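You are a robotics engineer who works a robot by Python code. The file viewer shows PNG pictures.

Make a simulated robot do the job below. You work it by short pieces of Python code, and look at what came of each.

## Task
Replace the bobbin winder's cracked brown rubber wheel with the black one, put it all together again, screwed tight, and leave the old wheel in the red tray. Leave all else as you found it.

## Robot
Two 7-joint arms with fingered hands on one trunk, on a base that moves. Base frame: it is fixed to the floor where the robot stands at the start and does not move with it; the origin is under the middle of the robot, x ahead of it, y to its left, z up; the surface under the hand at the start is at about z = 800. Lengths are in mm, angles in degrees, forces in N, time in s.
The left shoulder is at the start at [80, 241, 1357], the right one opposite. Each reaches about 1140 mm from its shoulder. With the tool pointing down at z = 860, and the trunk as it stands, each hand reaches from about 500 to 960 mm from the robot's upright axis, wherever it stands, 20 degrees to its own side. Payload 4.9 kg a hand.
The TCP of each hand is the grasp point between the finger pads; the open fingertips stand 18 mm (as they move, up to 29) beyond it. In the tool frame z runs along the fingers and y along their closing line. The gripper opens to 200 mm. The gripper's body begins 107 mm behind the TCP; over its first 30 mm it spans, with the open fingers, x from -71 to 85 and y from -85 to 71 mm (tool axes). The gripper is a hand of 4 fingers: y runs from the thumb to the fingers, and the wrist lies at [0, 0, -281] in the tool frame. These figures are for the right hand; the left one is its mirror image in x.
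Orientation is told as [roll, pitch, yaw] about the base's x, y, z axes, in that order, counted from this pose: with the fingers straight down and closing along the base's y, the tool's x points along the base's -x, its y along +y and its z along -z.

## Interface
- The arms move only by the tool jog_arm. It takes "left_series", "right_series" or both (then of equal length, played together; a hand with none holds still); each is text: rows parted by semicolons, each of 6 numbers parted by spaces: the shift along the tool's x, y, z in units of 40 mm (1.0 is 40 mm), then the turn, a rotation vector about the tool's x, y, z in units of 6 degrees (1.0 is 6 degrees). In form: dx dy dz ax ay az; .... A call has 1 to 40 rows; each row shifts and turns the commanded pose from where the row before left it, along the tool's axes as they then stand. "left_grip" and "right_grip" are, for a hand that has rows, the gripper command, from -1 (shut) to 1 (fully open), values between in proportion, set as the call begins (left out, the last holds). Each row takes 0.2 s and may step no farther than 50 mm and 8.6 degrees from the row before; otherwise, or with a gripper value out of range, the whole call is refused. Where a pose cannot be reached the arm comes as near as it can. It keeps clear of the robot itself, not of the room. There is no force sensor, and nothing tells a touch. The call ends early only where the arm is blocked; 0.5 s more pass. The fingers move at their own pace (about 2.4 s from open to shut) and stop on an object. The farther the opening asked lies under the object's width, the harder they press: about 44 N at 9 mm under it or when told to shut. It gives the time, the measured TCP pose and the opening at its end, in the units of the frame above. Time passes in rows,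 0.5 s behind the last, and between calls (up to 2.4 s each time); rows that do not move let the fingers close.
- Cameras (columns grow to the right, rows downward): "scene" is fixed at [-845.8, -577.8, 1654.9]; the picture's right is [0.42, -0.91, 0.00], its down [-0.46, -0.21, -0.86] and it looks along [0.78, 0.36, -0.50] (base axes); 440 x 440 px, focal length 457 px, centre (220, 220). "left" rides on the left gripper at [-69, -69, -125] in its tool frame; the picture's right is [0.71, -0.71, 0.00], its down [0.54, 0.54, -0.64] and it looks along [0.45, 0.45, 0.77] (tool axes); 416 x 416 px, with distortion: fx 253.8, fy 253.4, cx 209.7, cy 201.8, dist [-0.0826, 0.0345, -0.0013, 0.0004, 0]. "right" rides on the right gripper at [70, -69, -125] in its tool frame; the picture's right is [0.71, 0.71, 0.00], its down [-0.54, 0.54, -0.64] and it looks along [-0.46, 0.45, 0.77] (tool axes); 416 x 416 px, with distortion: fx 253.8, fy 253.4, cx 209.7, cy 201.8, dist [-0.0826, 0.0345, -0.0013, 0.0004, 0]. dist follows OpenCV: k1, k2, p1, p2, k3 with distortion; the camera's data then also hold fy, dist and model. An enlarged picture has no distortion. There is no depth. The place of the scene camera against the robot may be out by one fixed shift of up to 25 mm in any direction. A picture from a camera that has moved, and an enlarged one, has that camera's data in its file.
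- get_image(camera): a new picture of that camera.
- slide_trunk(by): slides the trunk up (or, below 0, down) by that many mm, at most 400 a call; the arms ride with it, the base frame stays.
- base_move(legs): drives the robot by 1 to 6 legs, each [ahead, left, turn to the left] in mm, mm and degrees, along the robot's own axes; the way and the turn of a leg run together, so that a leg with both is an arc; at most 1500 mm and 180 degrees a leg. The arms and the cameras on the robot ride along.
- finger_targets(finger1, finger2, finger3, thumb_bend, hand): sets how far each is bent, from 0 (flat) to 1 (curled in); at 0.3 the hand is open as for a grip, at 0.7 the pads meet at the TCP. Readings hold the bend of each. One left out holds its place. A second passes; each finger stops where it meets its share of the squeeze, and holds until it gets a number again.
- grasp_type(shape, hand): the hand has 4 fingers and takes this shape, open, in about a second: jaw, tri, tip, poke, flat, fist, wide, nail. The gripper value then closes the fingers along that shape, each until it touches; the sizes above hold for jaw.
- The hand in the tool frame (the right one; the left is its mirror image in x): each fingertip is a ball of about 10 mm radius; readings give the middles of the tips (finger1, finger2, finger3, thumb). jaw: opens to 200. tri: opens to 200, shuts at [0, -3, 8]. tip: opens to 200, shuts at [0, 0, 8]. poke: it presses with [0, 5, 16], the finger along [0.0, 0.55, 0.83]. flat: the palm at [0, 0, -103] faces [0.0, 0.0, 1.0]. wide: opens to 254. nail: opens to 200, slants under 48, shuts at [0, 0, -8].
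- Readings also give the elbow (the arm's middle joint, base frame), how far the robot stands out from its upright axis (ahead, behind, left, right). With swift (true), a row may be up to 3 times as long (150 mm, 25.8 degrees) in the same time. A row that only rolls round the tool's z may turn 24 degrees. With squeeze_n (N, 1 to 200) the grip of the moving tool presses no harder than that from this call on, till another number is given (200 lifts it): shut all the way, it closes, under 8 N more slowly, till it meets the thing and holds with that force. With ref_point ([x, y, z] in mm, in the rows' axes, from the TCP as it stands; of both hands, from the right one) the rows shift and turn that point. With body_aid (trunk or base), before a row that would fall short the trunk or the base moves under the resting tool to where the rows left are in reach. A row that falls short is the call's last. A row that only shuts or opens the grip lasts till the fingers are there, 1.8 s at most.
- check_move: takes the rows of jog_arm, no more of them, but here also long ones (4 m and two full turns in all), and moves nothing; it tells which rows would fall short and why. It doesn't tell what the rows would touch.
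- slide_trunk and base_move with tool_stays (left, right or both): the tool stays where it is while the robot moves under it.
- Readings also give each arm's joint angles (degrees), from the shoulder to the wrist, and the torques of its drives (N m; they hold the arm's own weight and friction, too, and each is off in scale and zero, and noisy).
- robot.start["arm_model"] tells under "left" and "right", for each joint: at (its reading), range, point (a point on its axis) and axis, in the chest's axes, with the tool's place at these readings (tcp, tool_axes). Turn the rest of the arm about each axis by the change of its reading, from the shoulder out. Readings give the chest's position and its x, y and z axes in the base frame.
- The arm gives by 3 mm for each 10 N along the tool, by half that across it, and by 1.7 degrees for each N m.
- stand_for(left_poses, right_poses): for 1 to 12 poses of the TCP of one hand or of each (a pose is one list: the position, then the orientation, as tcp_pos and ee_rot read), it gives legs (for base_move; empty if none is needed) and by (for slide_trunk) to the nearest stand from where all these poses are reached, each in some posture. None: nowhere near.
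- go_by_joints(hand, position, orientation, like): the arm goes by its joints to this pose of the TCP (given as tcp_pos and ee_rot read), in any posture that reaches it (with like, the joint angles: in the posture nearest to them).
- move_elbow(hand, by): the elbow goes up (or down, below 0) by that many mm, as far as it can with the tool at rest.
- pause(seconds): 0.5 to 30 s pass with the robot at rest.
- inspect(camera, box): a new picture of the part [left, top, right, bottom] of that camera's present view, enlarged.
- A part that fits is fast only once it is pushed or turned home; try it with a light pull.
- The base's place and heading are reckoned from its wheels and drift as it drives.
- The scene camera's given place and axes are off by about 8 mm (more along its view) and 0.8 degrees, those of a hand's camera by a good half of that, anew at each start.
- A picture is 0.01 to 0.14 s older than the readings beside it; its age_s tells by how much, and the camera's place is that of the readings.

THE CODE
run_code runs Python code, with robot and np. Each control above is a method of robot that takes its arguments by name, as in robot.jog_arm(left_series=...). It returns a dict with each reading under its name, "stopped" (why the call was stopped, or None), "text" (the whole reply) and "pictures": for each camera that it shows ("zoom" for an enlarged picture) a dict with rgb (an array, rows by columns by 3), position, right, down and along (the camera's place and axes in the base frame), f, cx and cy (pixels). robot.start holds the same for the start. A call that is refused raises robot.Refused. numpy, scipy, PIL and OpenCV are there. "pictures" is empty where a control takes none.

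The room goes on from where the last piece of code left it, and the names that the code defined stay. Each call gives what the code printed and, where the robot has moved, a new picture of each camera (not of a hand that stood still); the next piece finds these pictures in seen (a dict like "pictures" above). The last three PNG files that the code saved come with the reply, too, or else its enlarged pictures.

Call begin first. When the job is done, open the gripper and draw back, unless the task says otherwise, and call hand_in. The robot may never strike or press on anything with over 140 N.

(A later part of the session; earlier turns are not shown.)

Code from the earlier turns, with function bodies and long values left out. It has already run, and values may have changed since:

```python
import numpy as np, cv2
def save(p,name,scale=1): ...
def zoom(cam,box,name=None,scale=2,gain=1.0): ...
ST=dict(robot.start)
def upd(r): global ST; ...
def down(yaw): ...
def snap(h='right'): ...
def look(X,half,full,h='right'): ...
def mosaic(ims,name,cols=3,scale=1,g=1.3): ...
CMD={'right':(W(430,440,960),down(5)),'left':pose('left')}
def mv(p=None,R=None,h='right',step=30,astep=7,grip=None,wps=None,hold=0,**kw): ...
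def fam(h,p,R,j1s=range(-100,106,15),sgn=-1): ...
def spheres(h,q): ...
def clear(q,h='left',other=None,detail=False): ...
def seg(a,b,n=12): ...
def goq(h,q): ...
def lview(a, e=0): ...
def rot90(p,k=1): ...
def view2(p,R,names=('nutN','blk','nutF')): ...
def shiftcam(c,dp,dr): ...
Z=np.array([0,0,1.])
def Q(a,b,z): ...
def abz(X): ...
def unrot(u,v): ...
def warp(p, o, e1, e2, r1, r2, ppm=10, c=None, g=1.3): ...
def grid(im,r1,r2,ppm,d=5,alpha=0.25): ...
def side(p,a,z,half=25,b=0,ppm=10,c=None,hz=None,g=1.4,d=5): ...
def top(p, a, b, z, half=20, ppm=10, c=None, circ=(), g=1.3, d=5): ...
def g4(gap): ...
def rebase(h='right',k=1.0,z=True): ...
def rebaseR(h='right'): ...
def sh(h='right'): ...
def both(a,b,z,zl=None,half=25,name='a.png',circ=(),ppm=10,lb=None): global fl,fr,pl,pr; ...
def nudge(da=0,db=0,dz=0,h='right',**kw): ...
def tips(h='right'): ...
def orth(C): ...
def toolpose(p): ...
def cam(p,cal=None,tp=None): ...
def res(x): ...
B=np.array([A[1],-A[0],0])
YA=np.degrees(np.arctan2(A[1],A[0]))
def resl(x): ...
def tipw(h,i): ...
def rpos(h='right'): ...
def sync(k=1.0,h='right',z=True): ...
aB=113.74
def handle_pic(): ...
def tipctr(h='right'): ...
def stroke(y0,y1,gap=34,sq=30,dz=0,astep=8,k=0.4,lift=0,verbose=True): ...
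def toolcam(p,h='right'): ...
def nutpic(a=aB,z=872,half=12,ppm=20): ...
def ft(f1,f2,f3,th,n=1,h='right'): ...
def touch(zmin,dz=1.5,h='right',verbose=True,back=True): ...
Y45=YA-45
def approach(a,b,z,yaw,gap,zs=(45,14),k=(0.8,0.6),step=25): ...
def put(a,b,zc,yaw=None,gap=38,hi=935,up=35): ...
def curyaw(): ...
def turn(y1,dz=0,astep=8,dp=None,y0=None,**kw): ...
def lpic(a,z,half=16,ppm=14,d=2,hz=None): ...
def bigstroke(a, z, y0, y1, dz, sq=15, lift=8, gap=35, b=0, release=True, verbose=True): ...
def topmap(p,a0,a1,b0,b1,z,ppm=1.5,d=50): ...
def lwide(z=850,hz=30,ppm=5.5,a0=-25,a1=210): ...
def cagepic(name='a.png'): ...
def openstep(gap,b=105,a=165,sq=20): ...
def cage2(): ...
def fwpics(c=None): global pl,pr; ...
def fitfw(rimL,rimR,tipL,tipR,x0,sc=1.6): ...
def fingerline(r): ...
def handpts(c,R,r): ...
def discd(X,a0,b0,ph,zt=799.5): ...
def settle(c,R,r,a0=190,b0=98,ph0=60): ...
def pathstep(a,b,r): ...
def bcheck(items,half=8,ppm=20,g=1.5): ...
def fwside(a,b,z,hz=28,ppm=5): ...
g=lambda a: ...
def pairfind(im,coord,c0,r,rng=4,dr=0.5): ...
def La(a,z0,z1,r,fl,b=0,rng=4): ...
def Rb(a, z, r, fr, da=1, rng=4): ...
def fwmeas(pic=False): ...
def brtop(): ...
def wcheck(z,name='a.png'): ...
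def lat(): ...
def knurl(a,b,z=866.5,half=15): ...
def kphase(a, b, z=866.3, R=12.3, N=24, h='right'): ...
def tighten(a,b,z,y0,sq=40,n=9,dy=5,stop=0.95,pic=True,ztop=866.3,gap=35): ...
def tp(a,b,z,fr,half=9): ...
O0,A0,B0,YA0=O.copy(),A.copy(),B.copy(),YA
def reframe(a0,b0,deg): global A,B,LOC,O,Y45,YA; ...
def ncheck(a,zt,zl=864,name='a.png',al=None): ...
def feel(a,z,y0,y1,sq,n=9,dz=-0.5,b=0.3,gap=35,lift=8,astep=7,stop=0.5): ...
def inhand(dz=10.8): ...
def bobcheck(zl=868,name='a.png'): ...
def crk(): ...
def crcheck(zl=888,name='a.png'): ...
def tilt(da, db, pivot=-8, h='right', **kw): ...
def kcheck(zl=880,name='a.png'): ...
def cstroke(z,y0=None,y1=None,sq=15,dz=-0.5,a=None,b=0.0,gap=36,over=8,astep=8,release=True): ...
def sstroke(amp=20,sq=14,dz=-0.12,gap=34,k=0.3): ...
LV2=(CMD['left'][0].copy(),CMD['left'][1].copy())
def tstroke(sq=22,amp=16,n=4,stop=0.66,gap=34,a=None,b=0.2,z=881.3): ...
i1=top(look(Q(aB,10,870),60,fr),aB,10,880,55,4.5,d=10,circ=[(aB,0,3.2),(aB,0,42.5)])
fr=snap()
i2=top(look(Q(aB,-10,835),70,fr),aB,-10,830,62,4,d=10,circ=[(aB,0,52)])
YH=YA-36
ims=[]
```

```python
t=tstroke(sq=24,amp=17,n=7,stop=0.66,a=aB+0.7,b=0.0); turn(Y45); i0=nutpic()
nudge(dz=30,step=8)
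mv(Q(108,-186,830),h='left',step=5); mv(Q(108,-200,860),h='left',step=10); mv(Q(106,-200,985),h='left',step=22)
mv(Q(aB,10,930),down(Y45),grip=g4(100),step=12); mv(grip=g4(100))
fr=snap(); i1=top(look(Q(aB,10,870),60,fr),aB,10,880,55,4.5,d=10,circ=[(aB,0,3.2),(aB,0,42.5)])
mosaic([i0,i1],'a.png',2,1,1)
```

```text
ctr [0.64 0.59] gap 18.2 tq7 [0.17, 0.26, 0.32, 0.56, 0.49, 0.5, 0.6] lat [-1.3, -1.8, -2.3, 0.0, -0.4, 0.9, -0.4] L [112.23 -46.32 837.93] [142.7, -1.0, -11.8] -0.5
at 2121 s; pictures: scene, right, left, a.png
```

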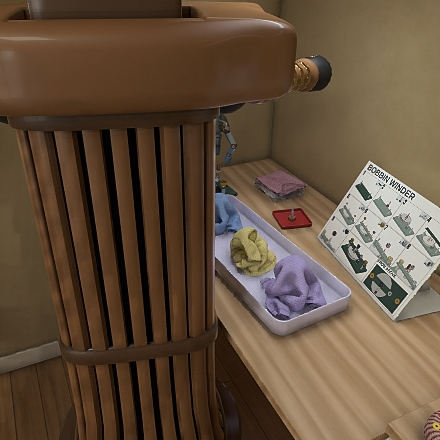

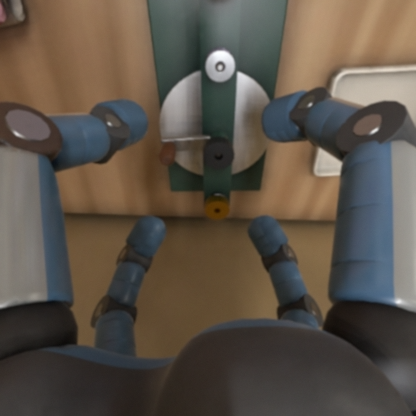

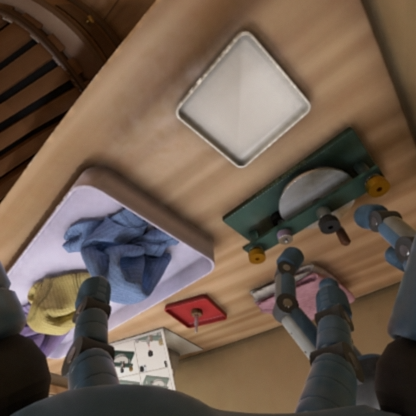

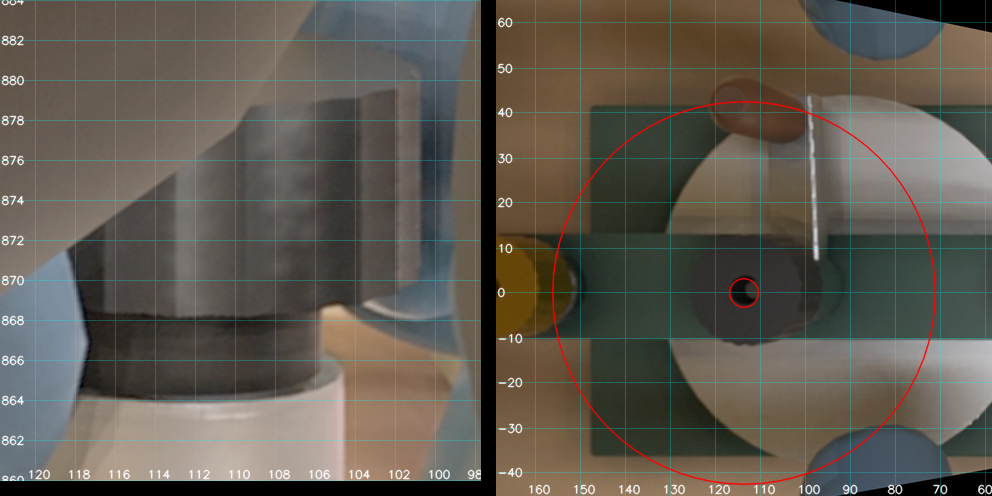

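```python
mv(Q(aB,30,945),grip=g4(36),step=15)
mv(h='left',grip=g4(150)); p1=LV2[0].copy(); p1[2]=985
mv(wps=[(p1,LV2[1]),(LV2[0],None)],h='left',step=22); print(sync(0,'left'))
def spin_pic():
    fl=snap('left'); return side(look(Q(58,0,838),36,fl,'left'),58,838,30,ppm=10,hz=32,d=10,g=2.0)
s0=spin_pic(); w0=lwide(850,40,a0=-40,a1=225,ppm=5)
turn(YA+49,astep=15); mv(Q(aB+0.7,0,905),step=12); sync(0.7); mv(Q(aB+0.7,0,880.5),step=8); sync(0.4)
ss=[s0]
for y in (YA+20,YA+14,YA+8):
    turn(y,astep=5); ss.append(spin_pic())
turn(YA-156,astep=6); print(ST['right_joint torques'][-1],ST['right_joint angles'],abz(rpos())); turn(YA-137,astep=6)
nudge(dz=30,step=10); mv(Q(aB,0,940),step=15); turn(Y45,astep=15); mv(grip=g4(110)); mv(grip=g4(110))
fr=snap(); i1=top(look(Q(aB,-10,870),60,fr),aB,-10,880,55,4.5,d=10,circ=[(aB,0,3.2),(aB,0,42.5)])
mosaic(ss[:3],'c.png',3,1,1); save(np.vstack([w0,lwide(850,40,a0=-40,a1=225,ppm=5)]),'b.png'); save(i1,'a.png')
```

```text
[-3.24 -2.19 -0.5 ]
0.17 [55.1, 70.7, -96.5, 96.5, 70.0, -85.6, 90.6] [116.12   0.24 879.02]
at 2148 s; pictures: scene, right, left, c.png, b.png, a.png
```

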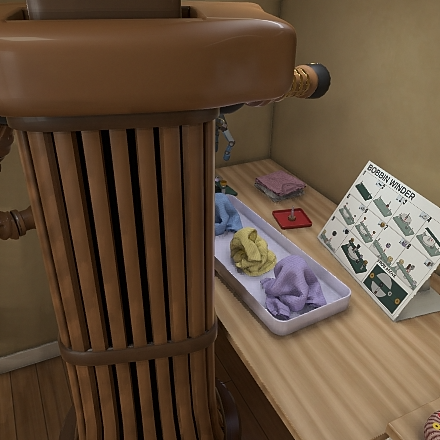

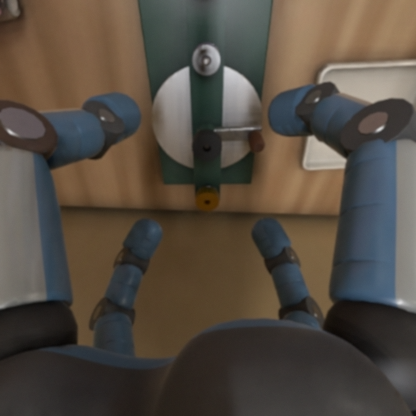

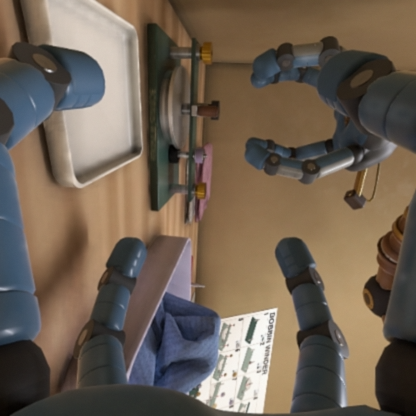

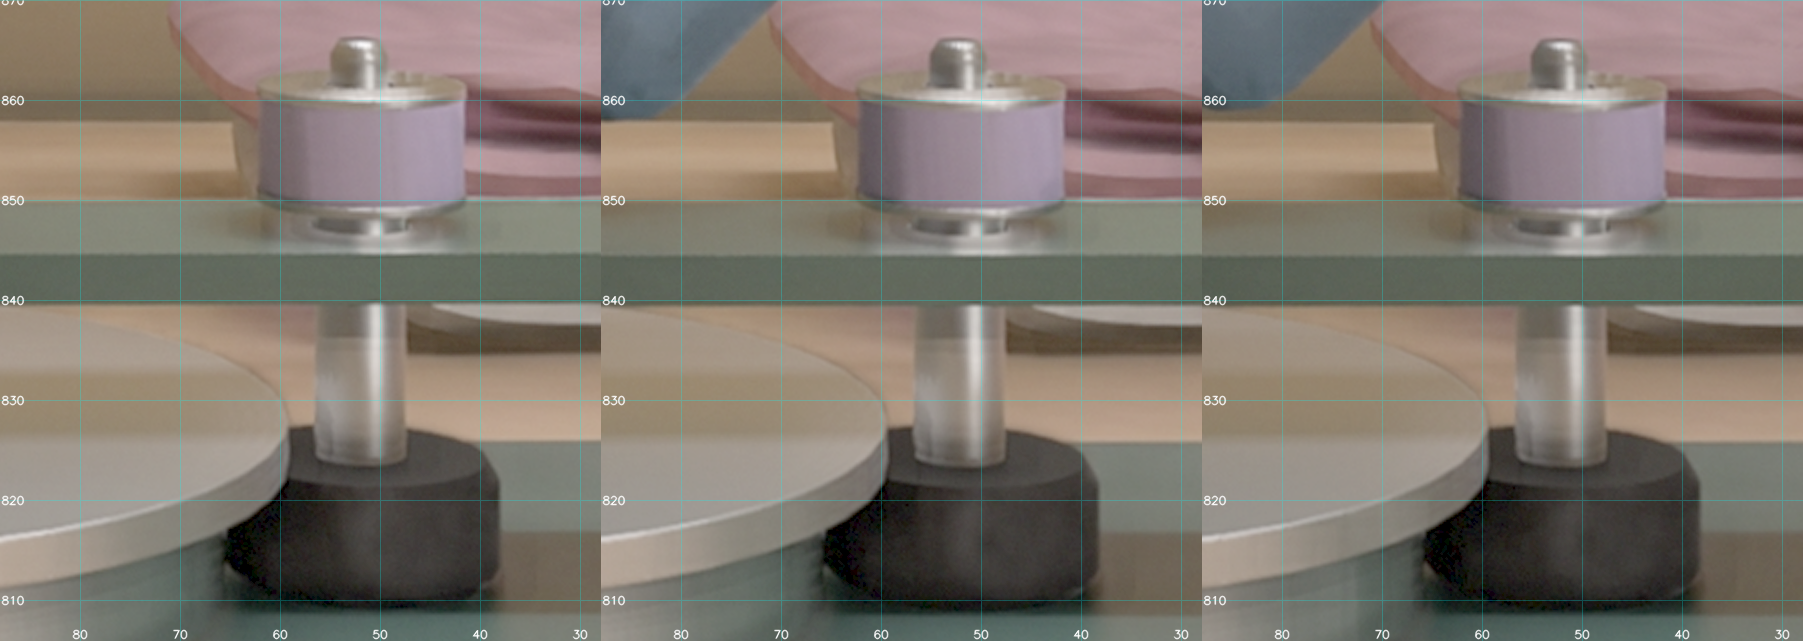

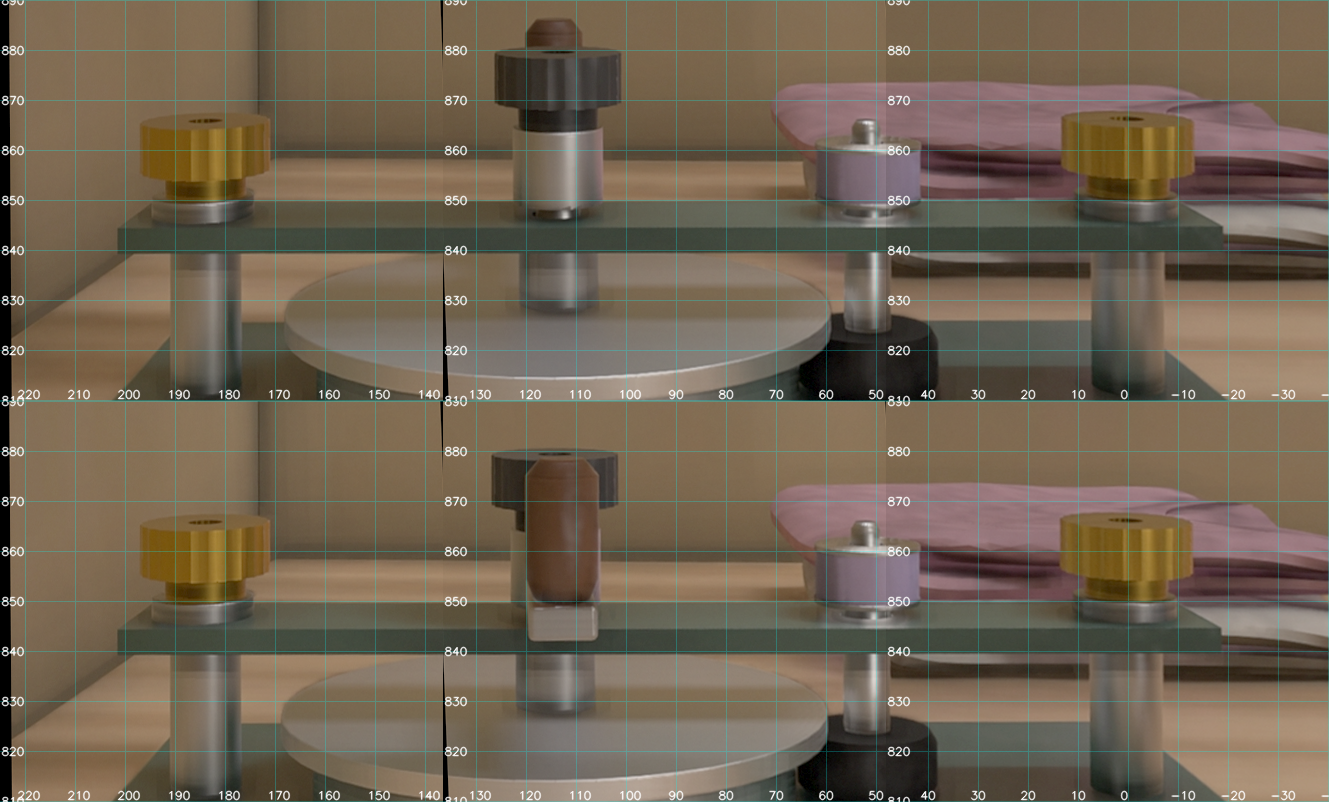

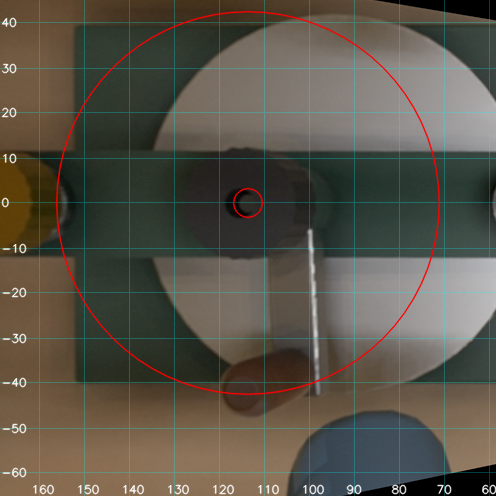

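```python
mv(Q(60,30,990),step=20); mv(Q(-200,120,990),step=25); fr=snap()
Xr=O0+A0*(-264.6)+B0*137.7+Z*815
z1=look(Xr,75,fr); 
z2=zoom('scene',[205,150,325,270])
mv(Q(20,60,1080),step=25); fr2=snap()
mosaic([z1,z2,fr2],'a.png',3,1.4,1.3)
```

```text
at 2154 s; pictures: scene, right, a.png
```

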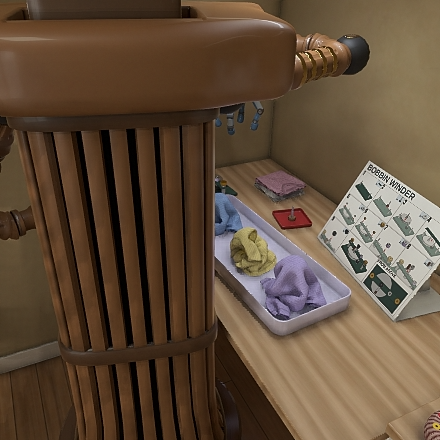

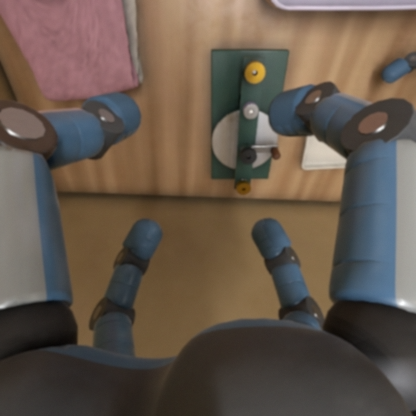

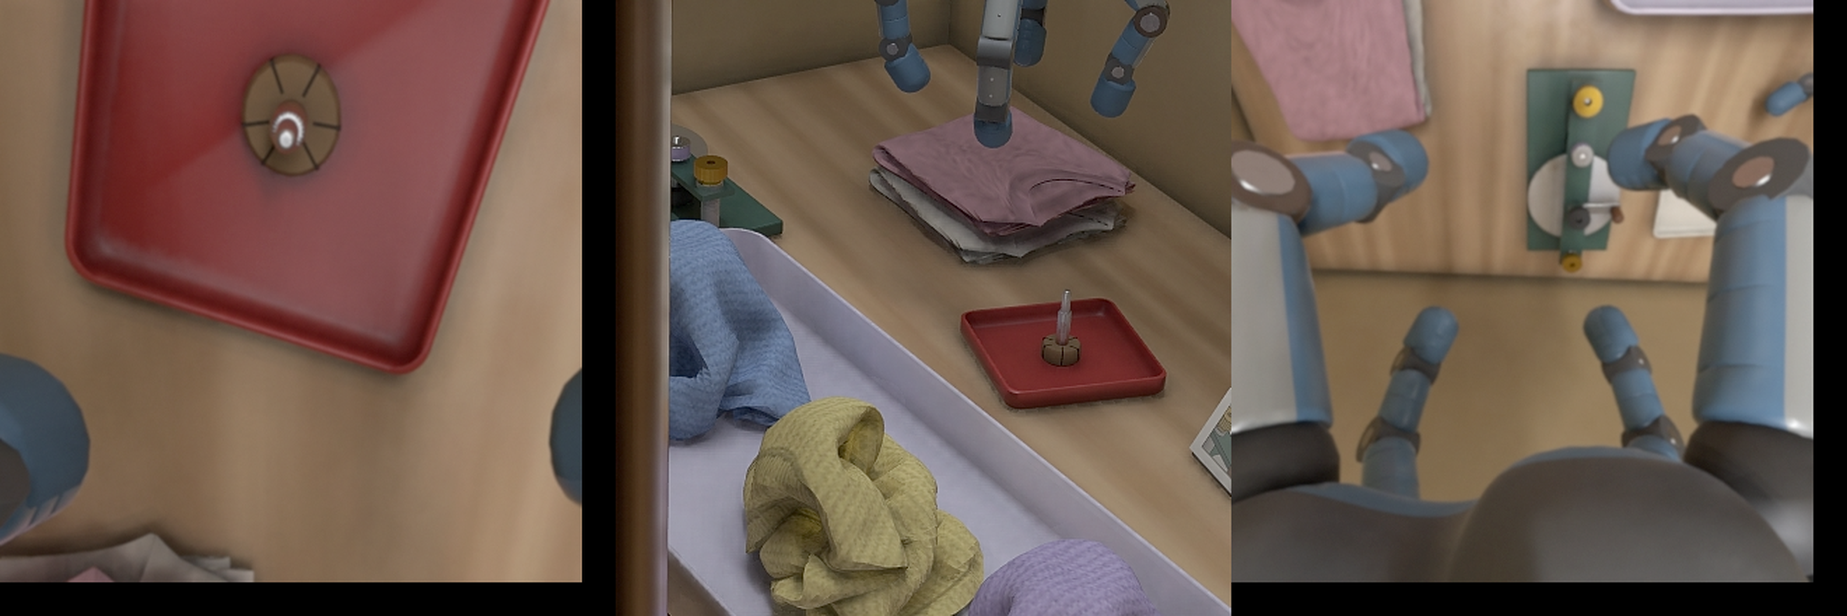

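```python
mv(CMD['left'][0]+Z*130-B*10,h='left',step=20); mv(h='left',grip=1.0); mv(Q(0,50,1100),grip=1.0,step=20); mv(grip=1.0)
upd(robot.pause(seconds=2))
print([tipw('left',i) for i in range(4)],[tipw('right',i) for i in range(4)],ST['left_finger_gap'],ST['right_finger_gap'])
fl=snap('left'); fr=snap()
mosaic([np.rot90(look(Q(92,0,845),130,fl,'left')['rgb']).copy(),look(Q(92,0,845),130,fr)],'a.png',2,2,1.4)
```

```text
[array([ 137.48, -257.07,  954.13]), array([  -7.41, -202.02,  953.21]), array([  -0.4 , -182.39, 1107.45]), array([ 143.84, -236.77, 1107.6 ])] [array([ -75.73,  -27.91, 1094.99]), array([  79.27,  -28.14, 1096.28]), array([  80.57,  127.77, 1095.01]), array([ -76.2 ,  127.09, 1095.92])] 199.1 199.1
at 2161 s; pictures: scene, right, left, a.png
```

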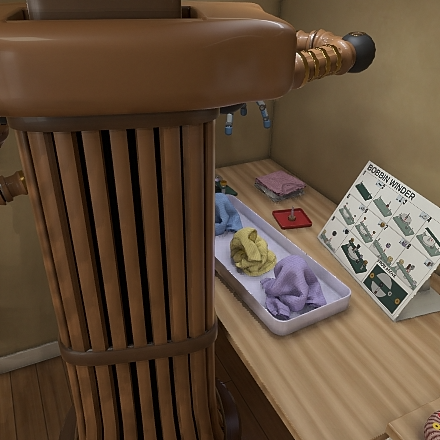

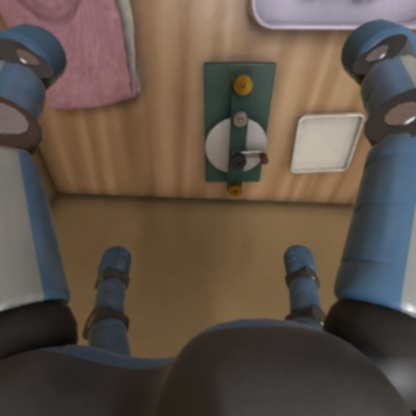

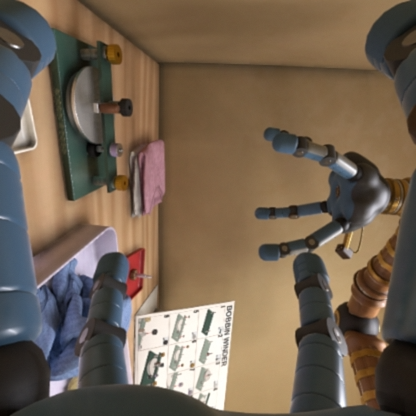

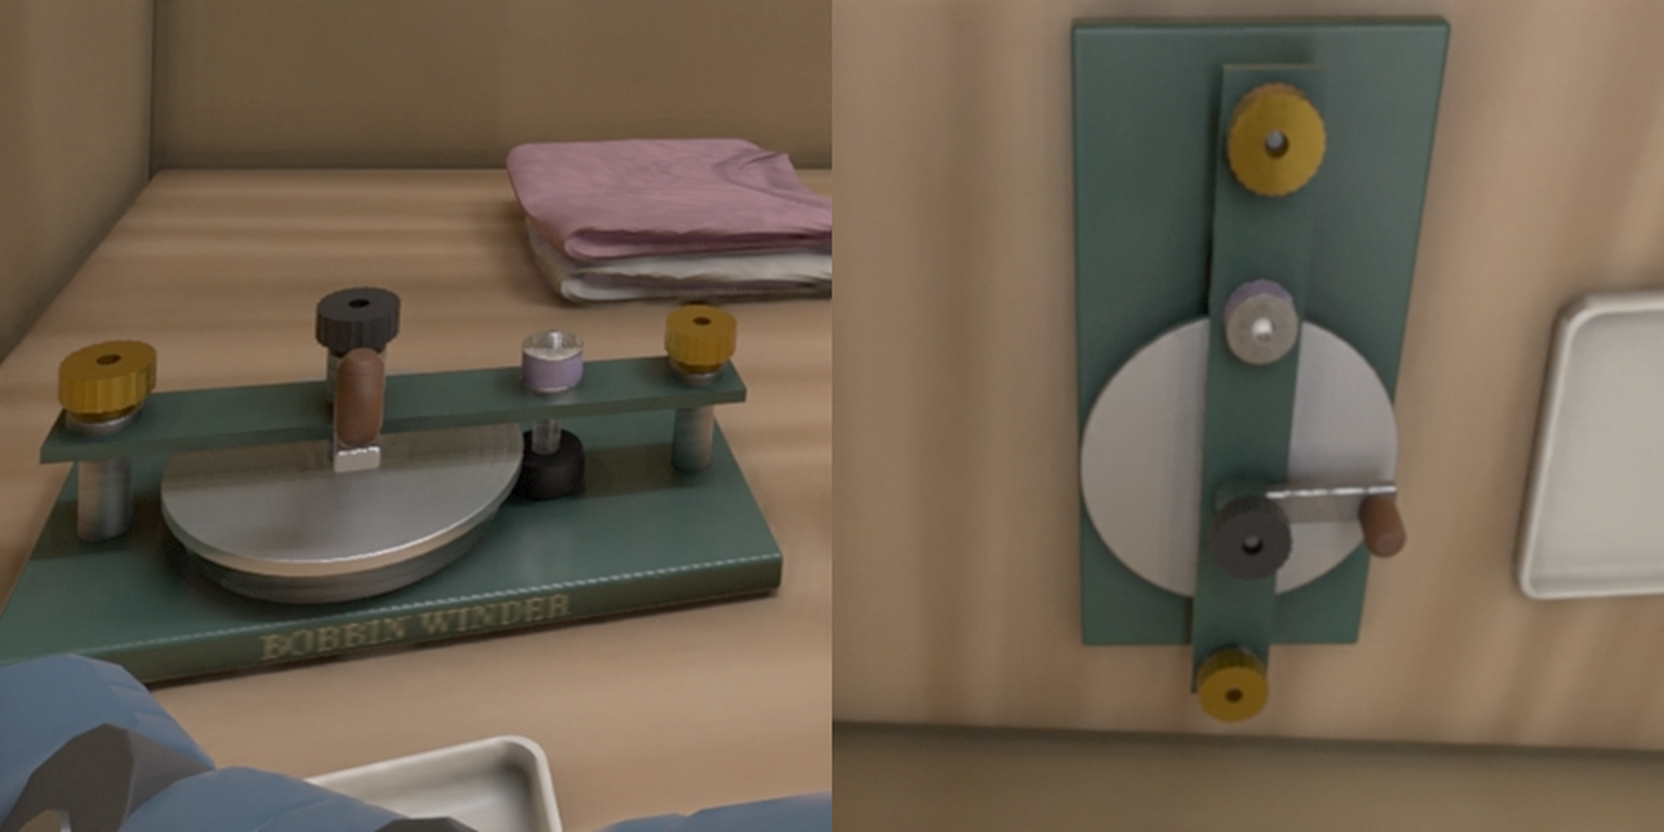

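Request:
hand_in()

```text
Handed in.
```

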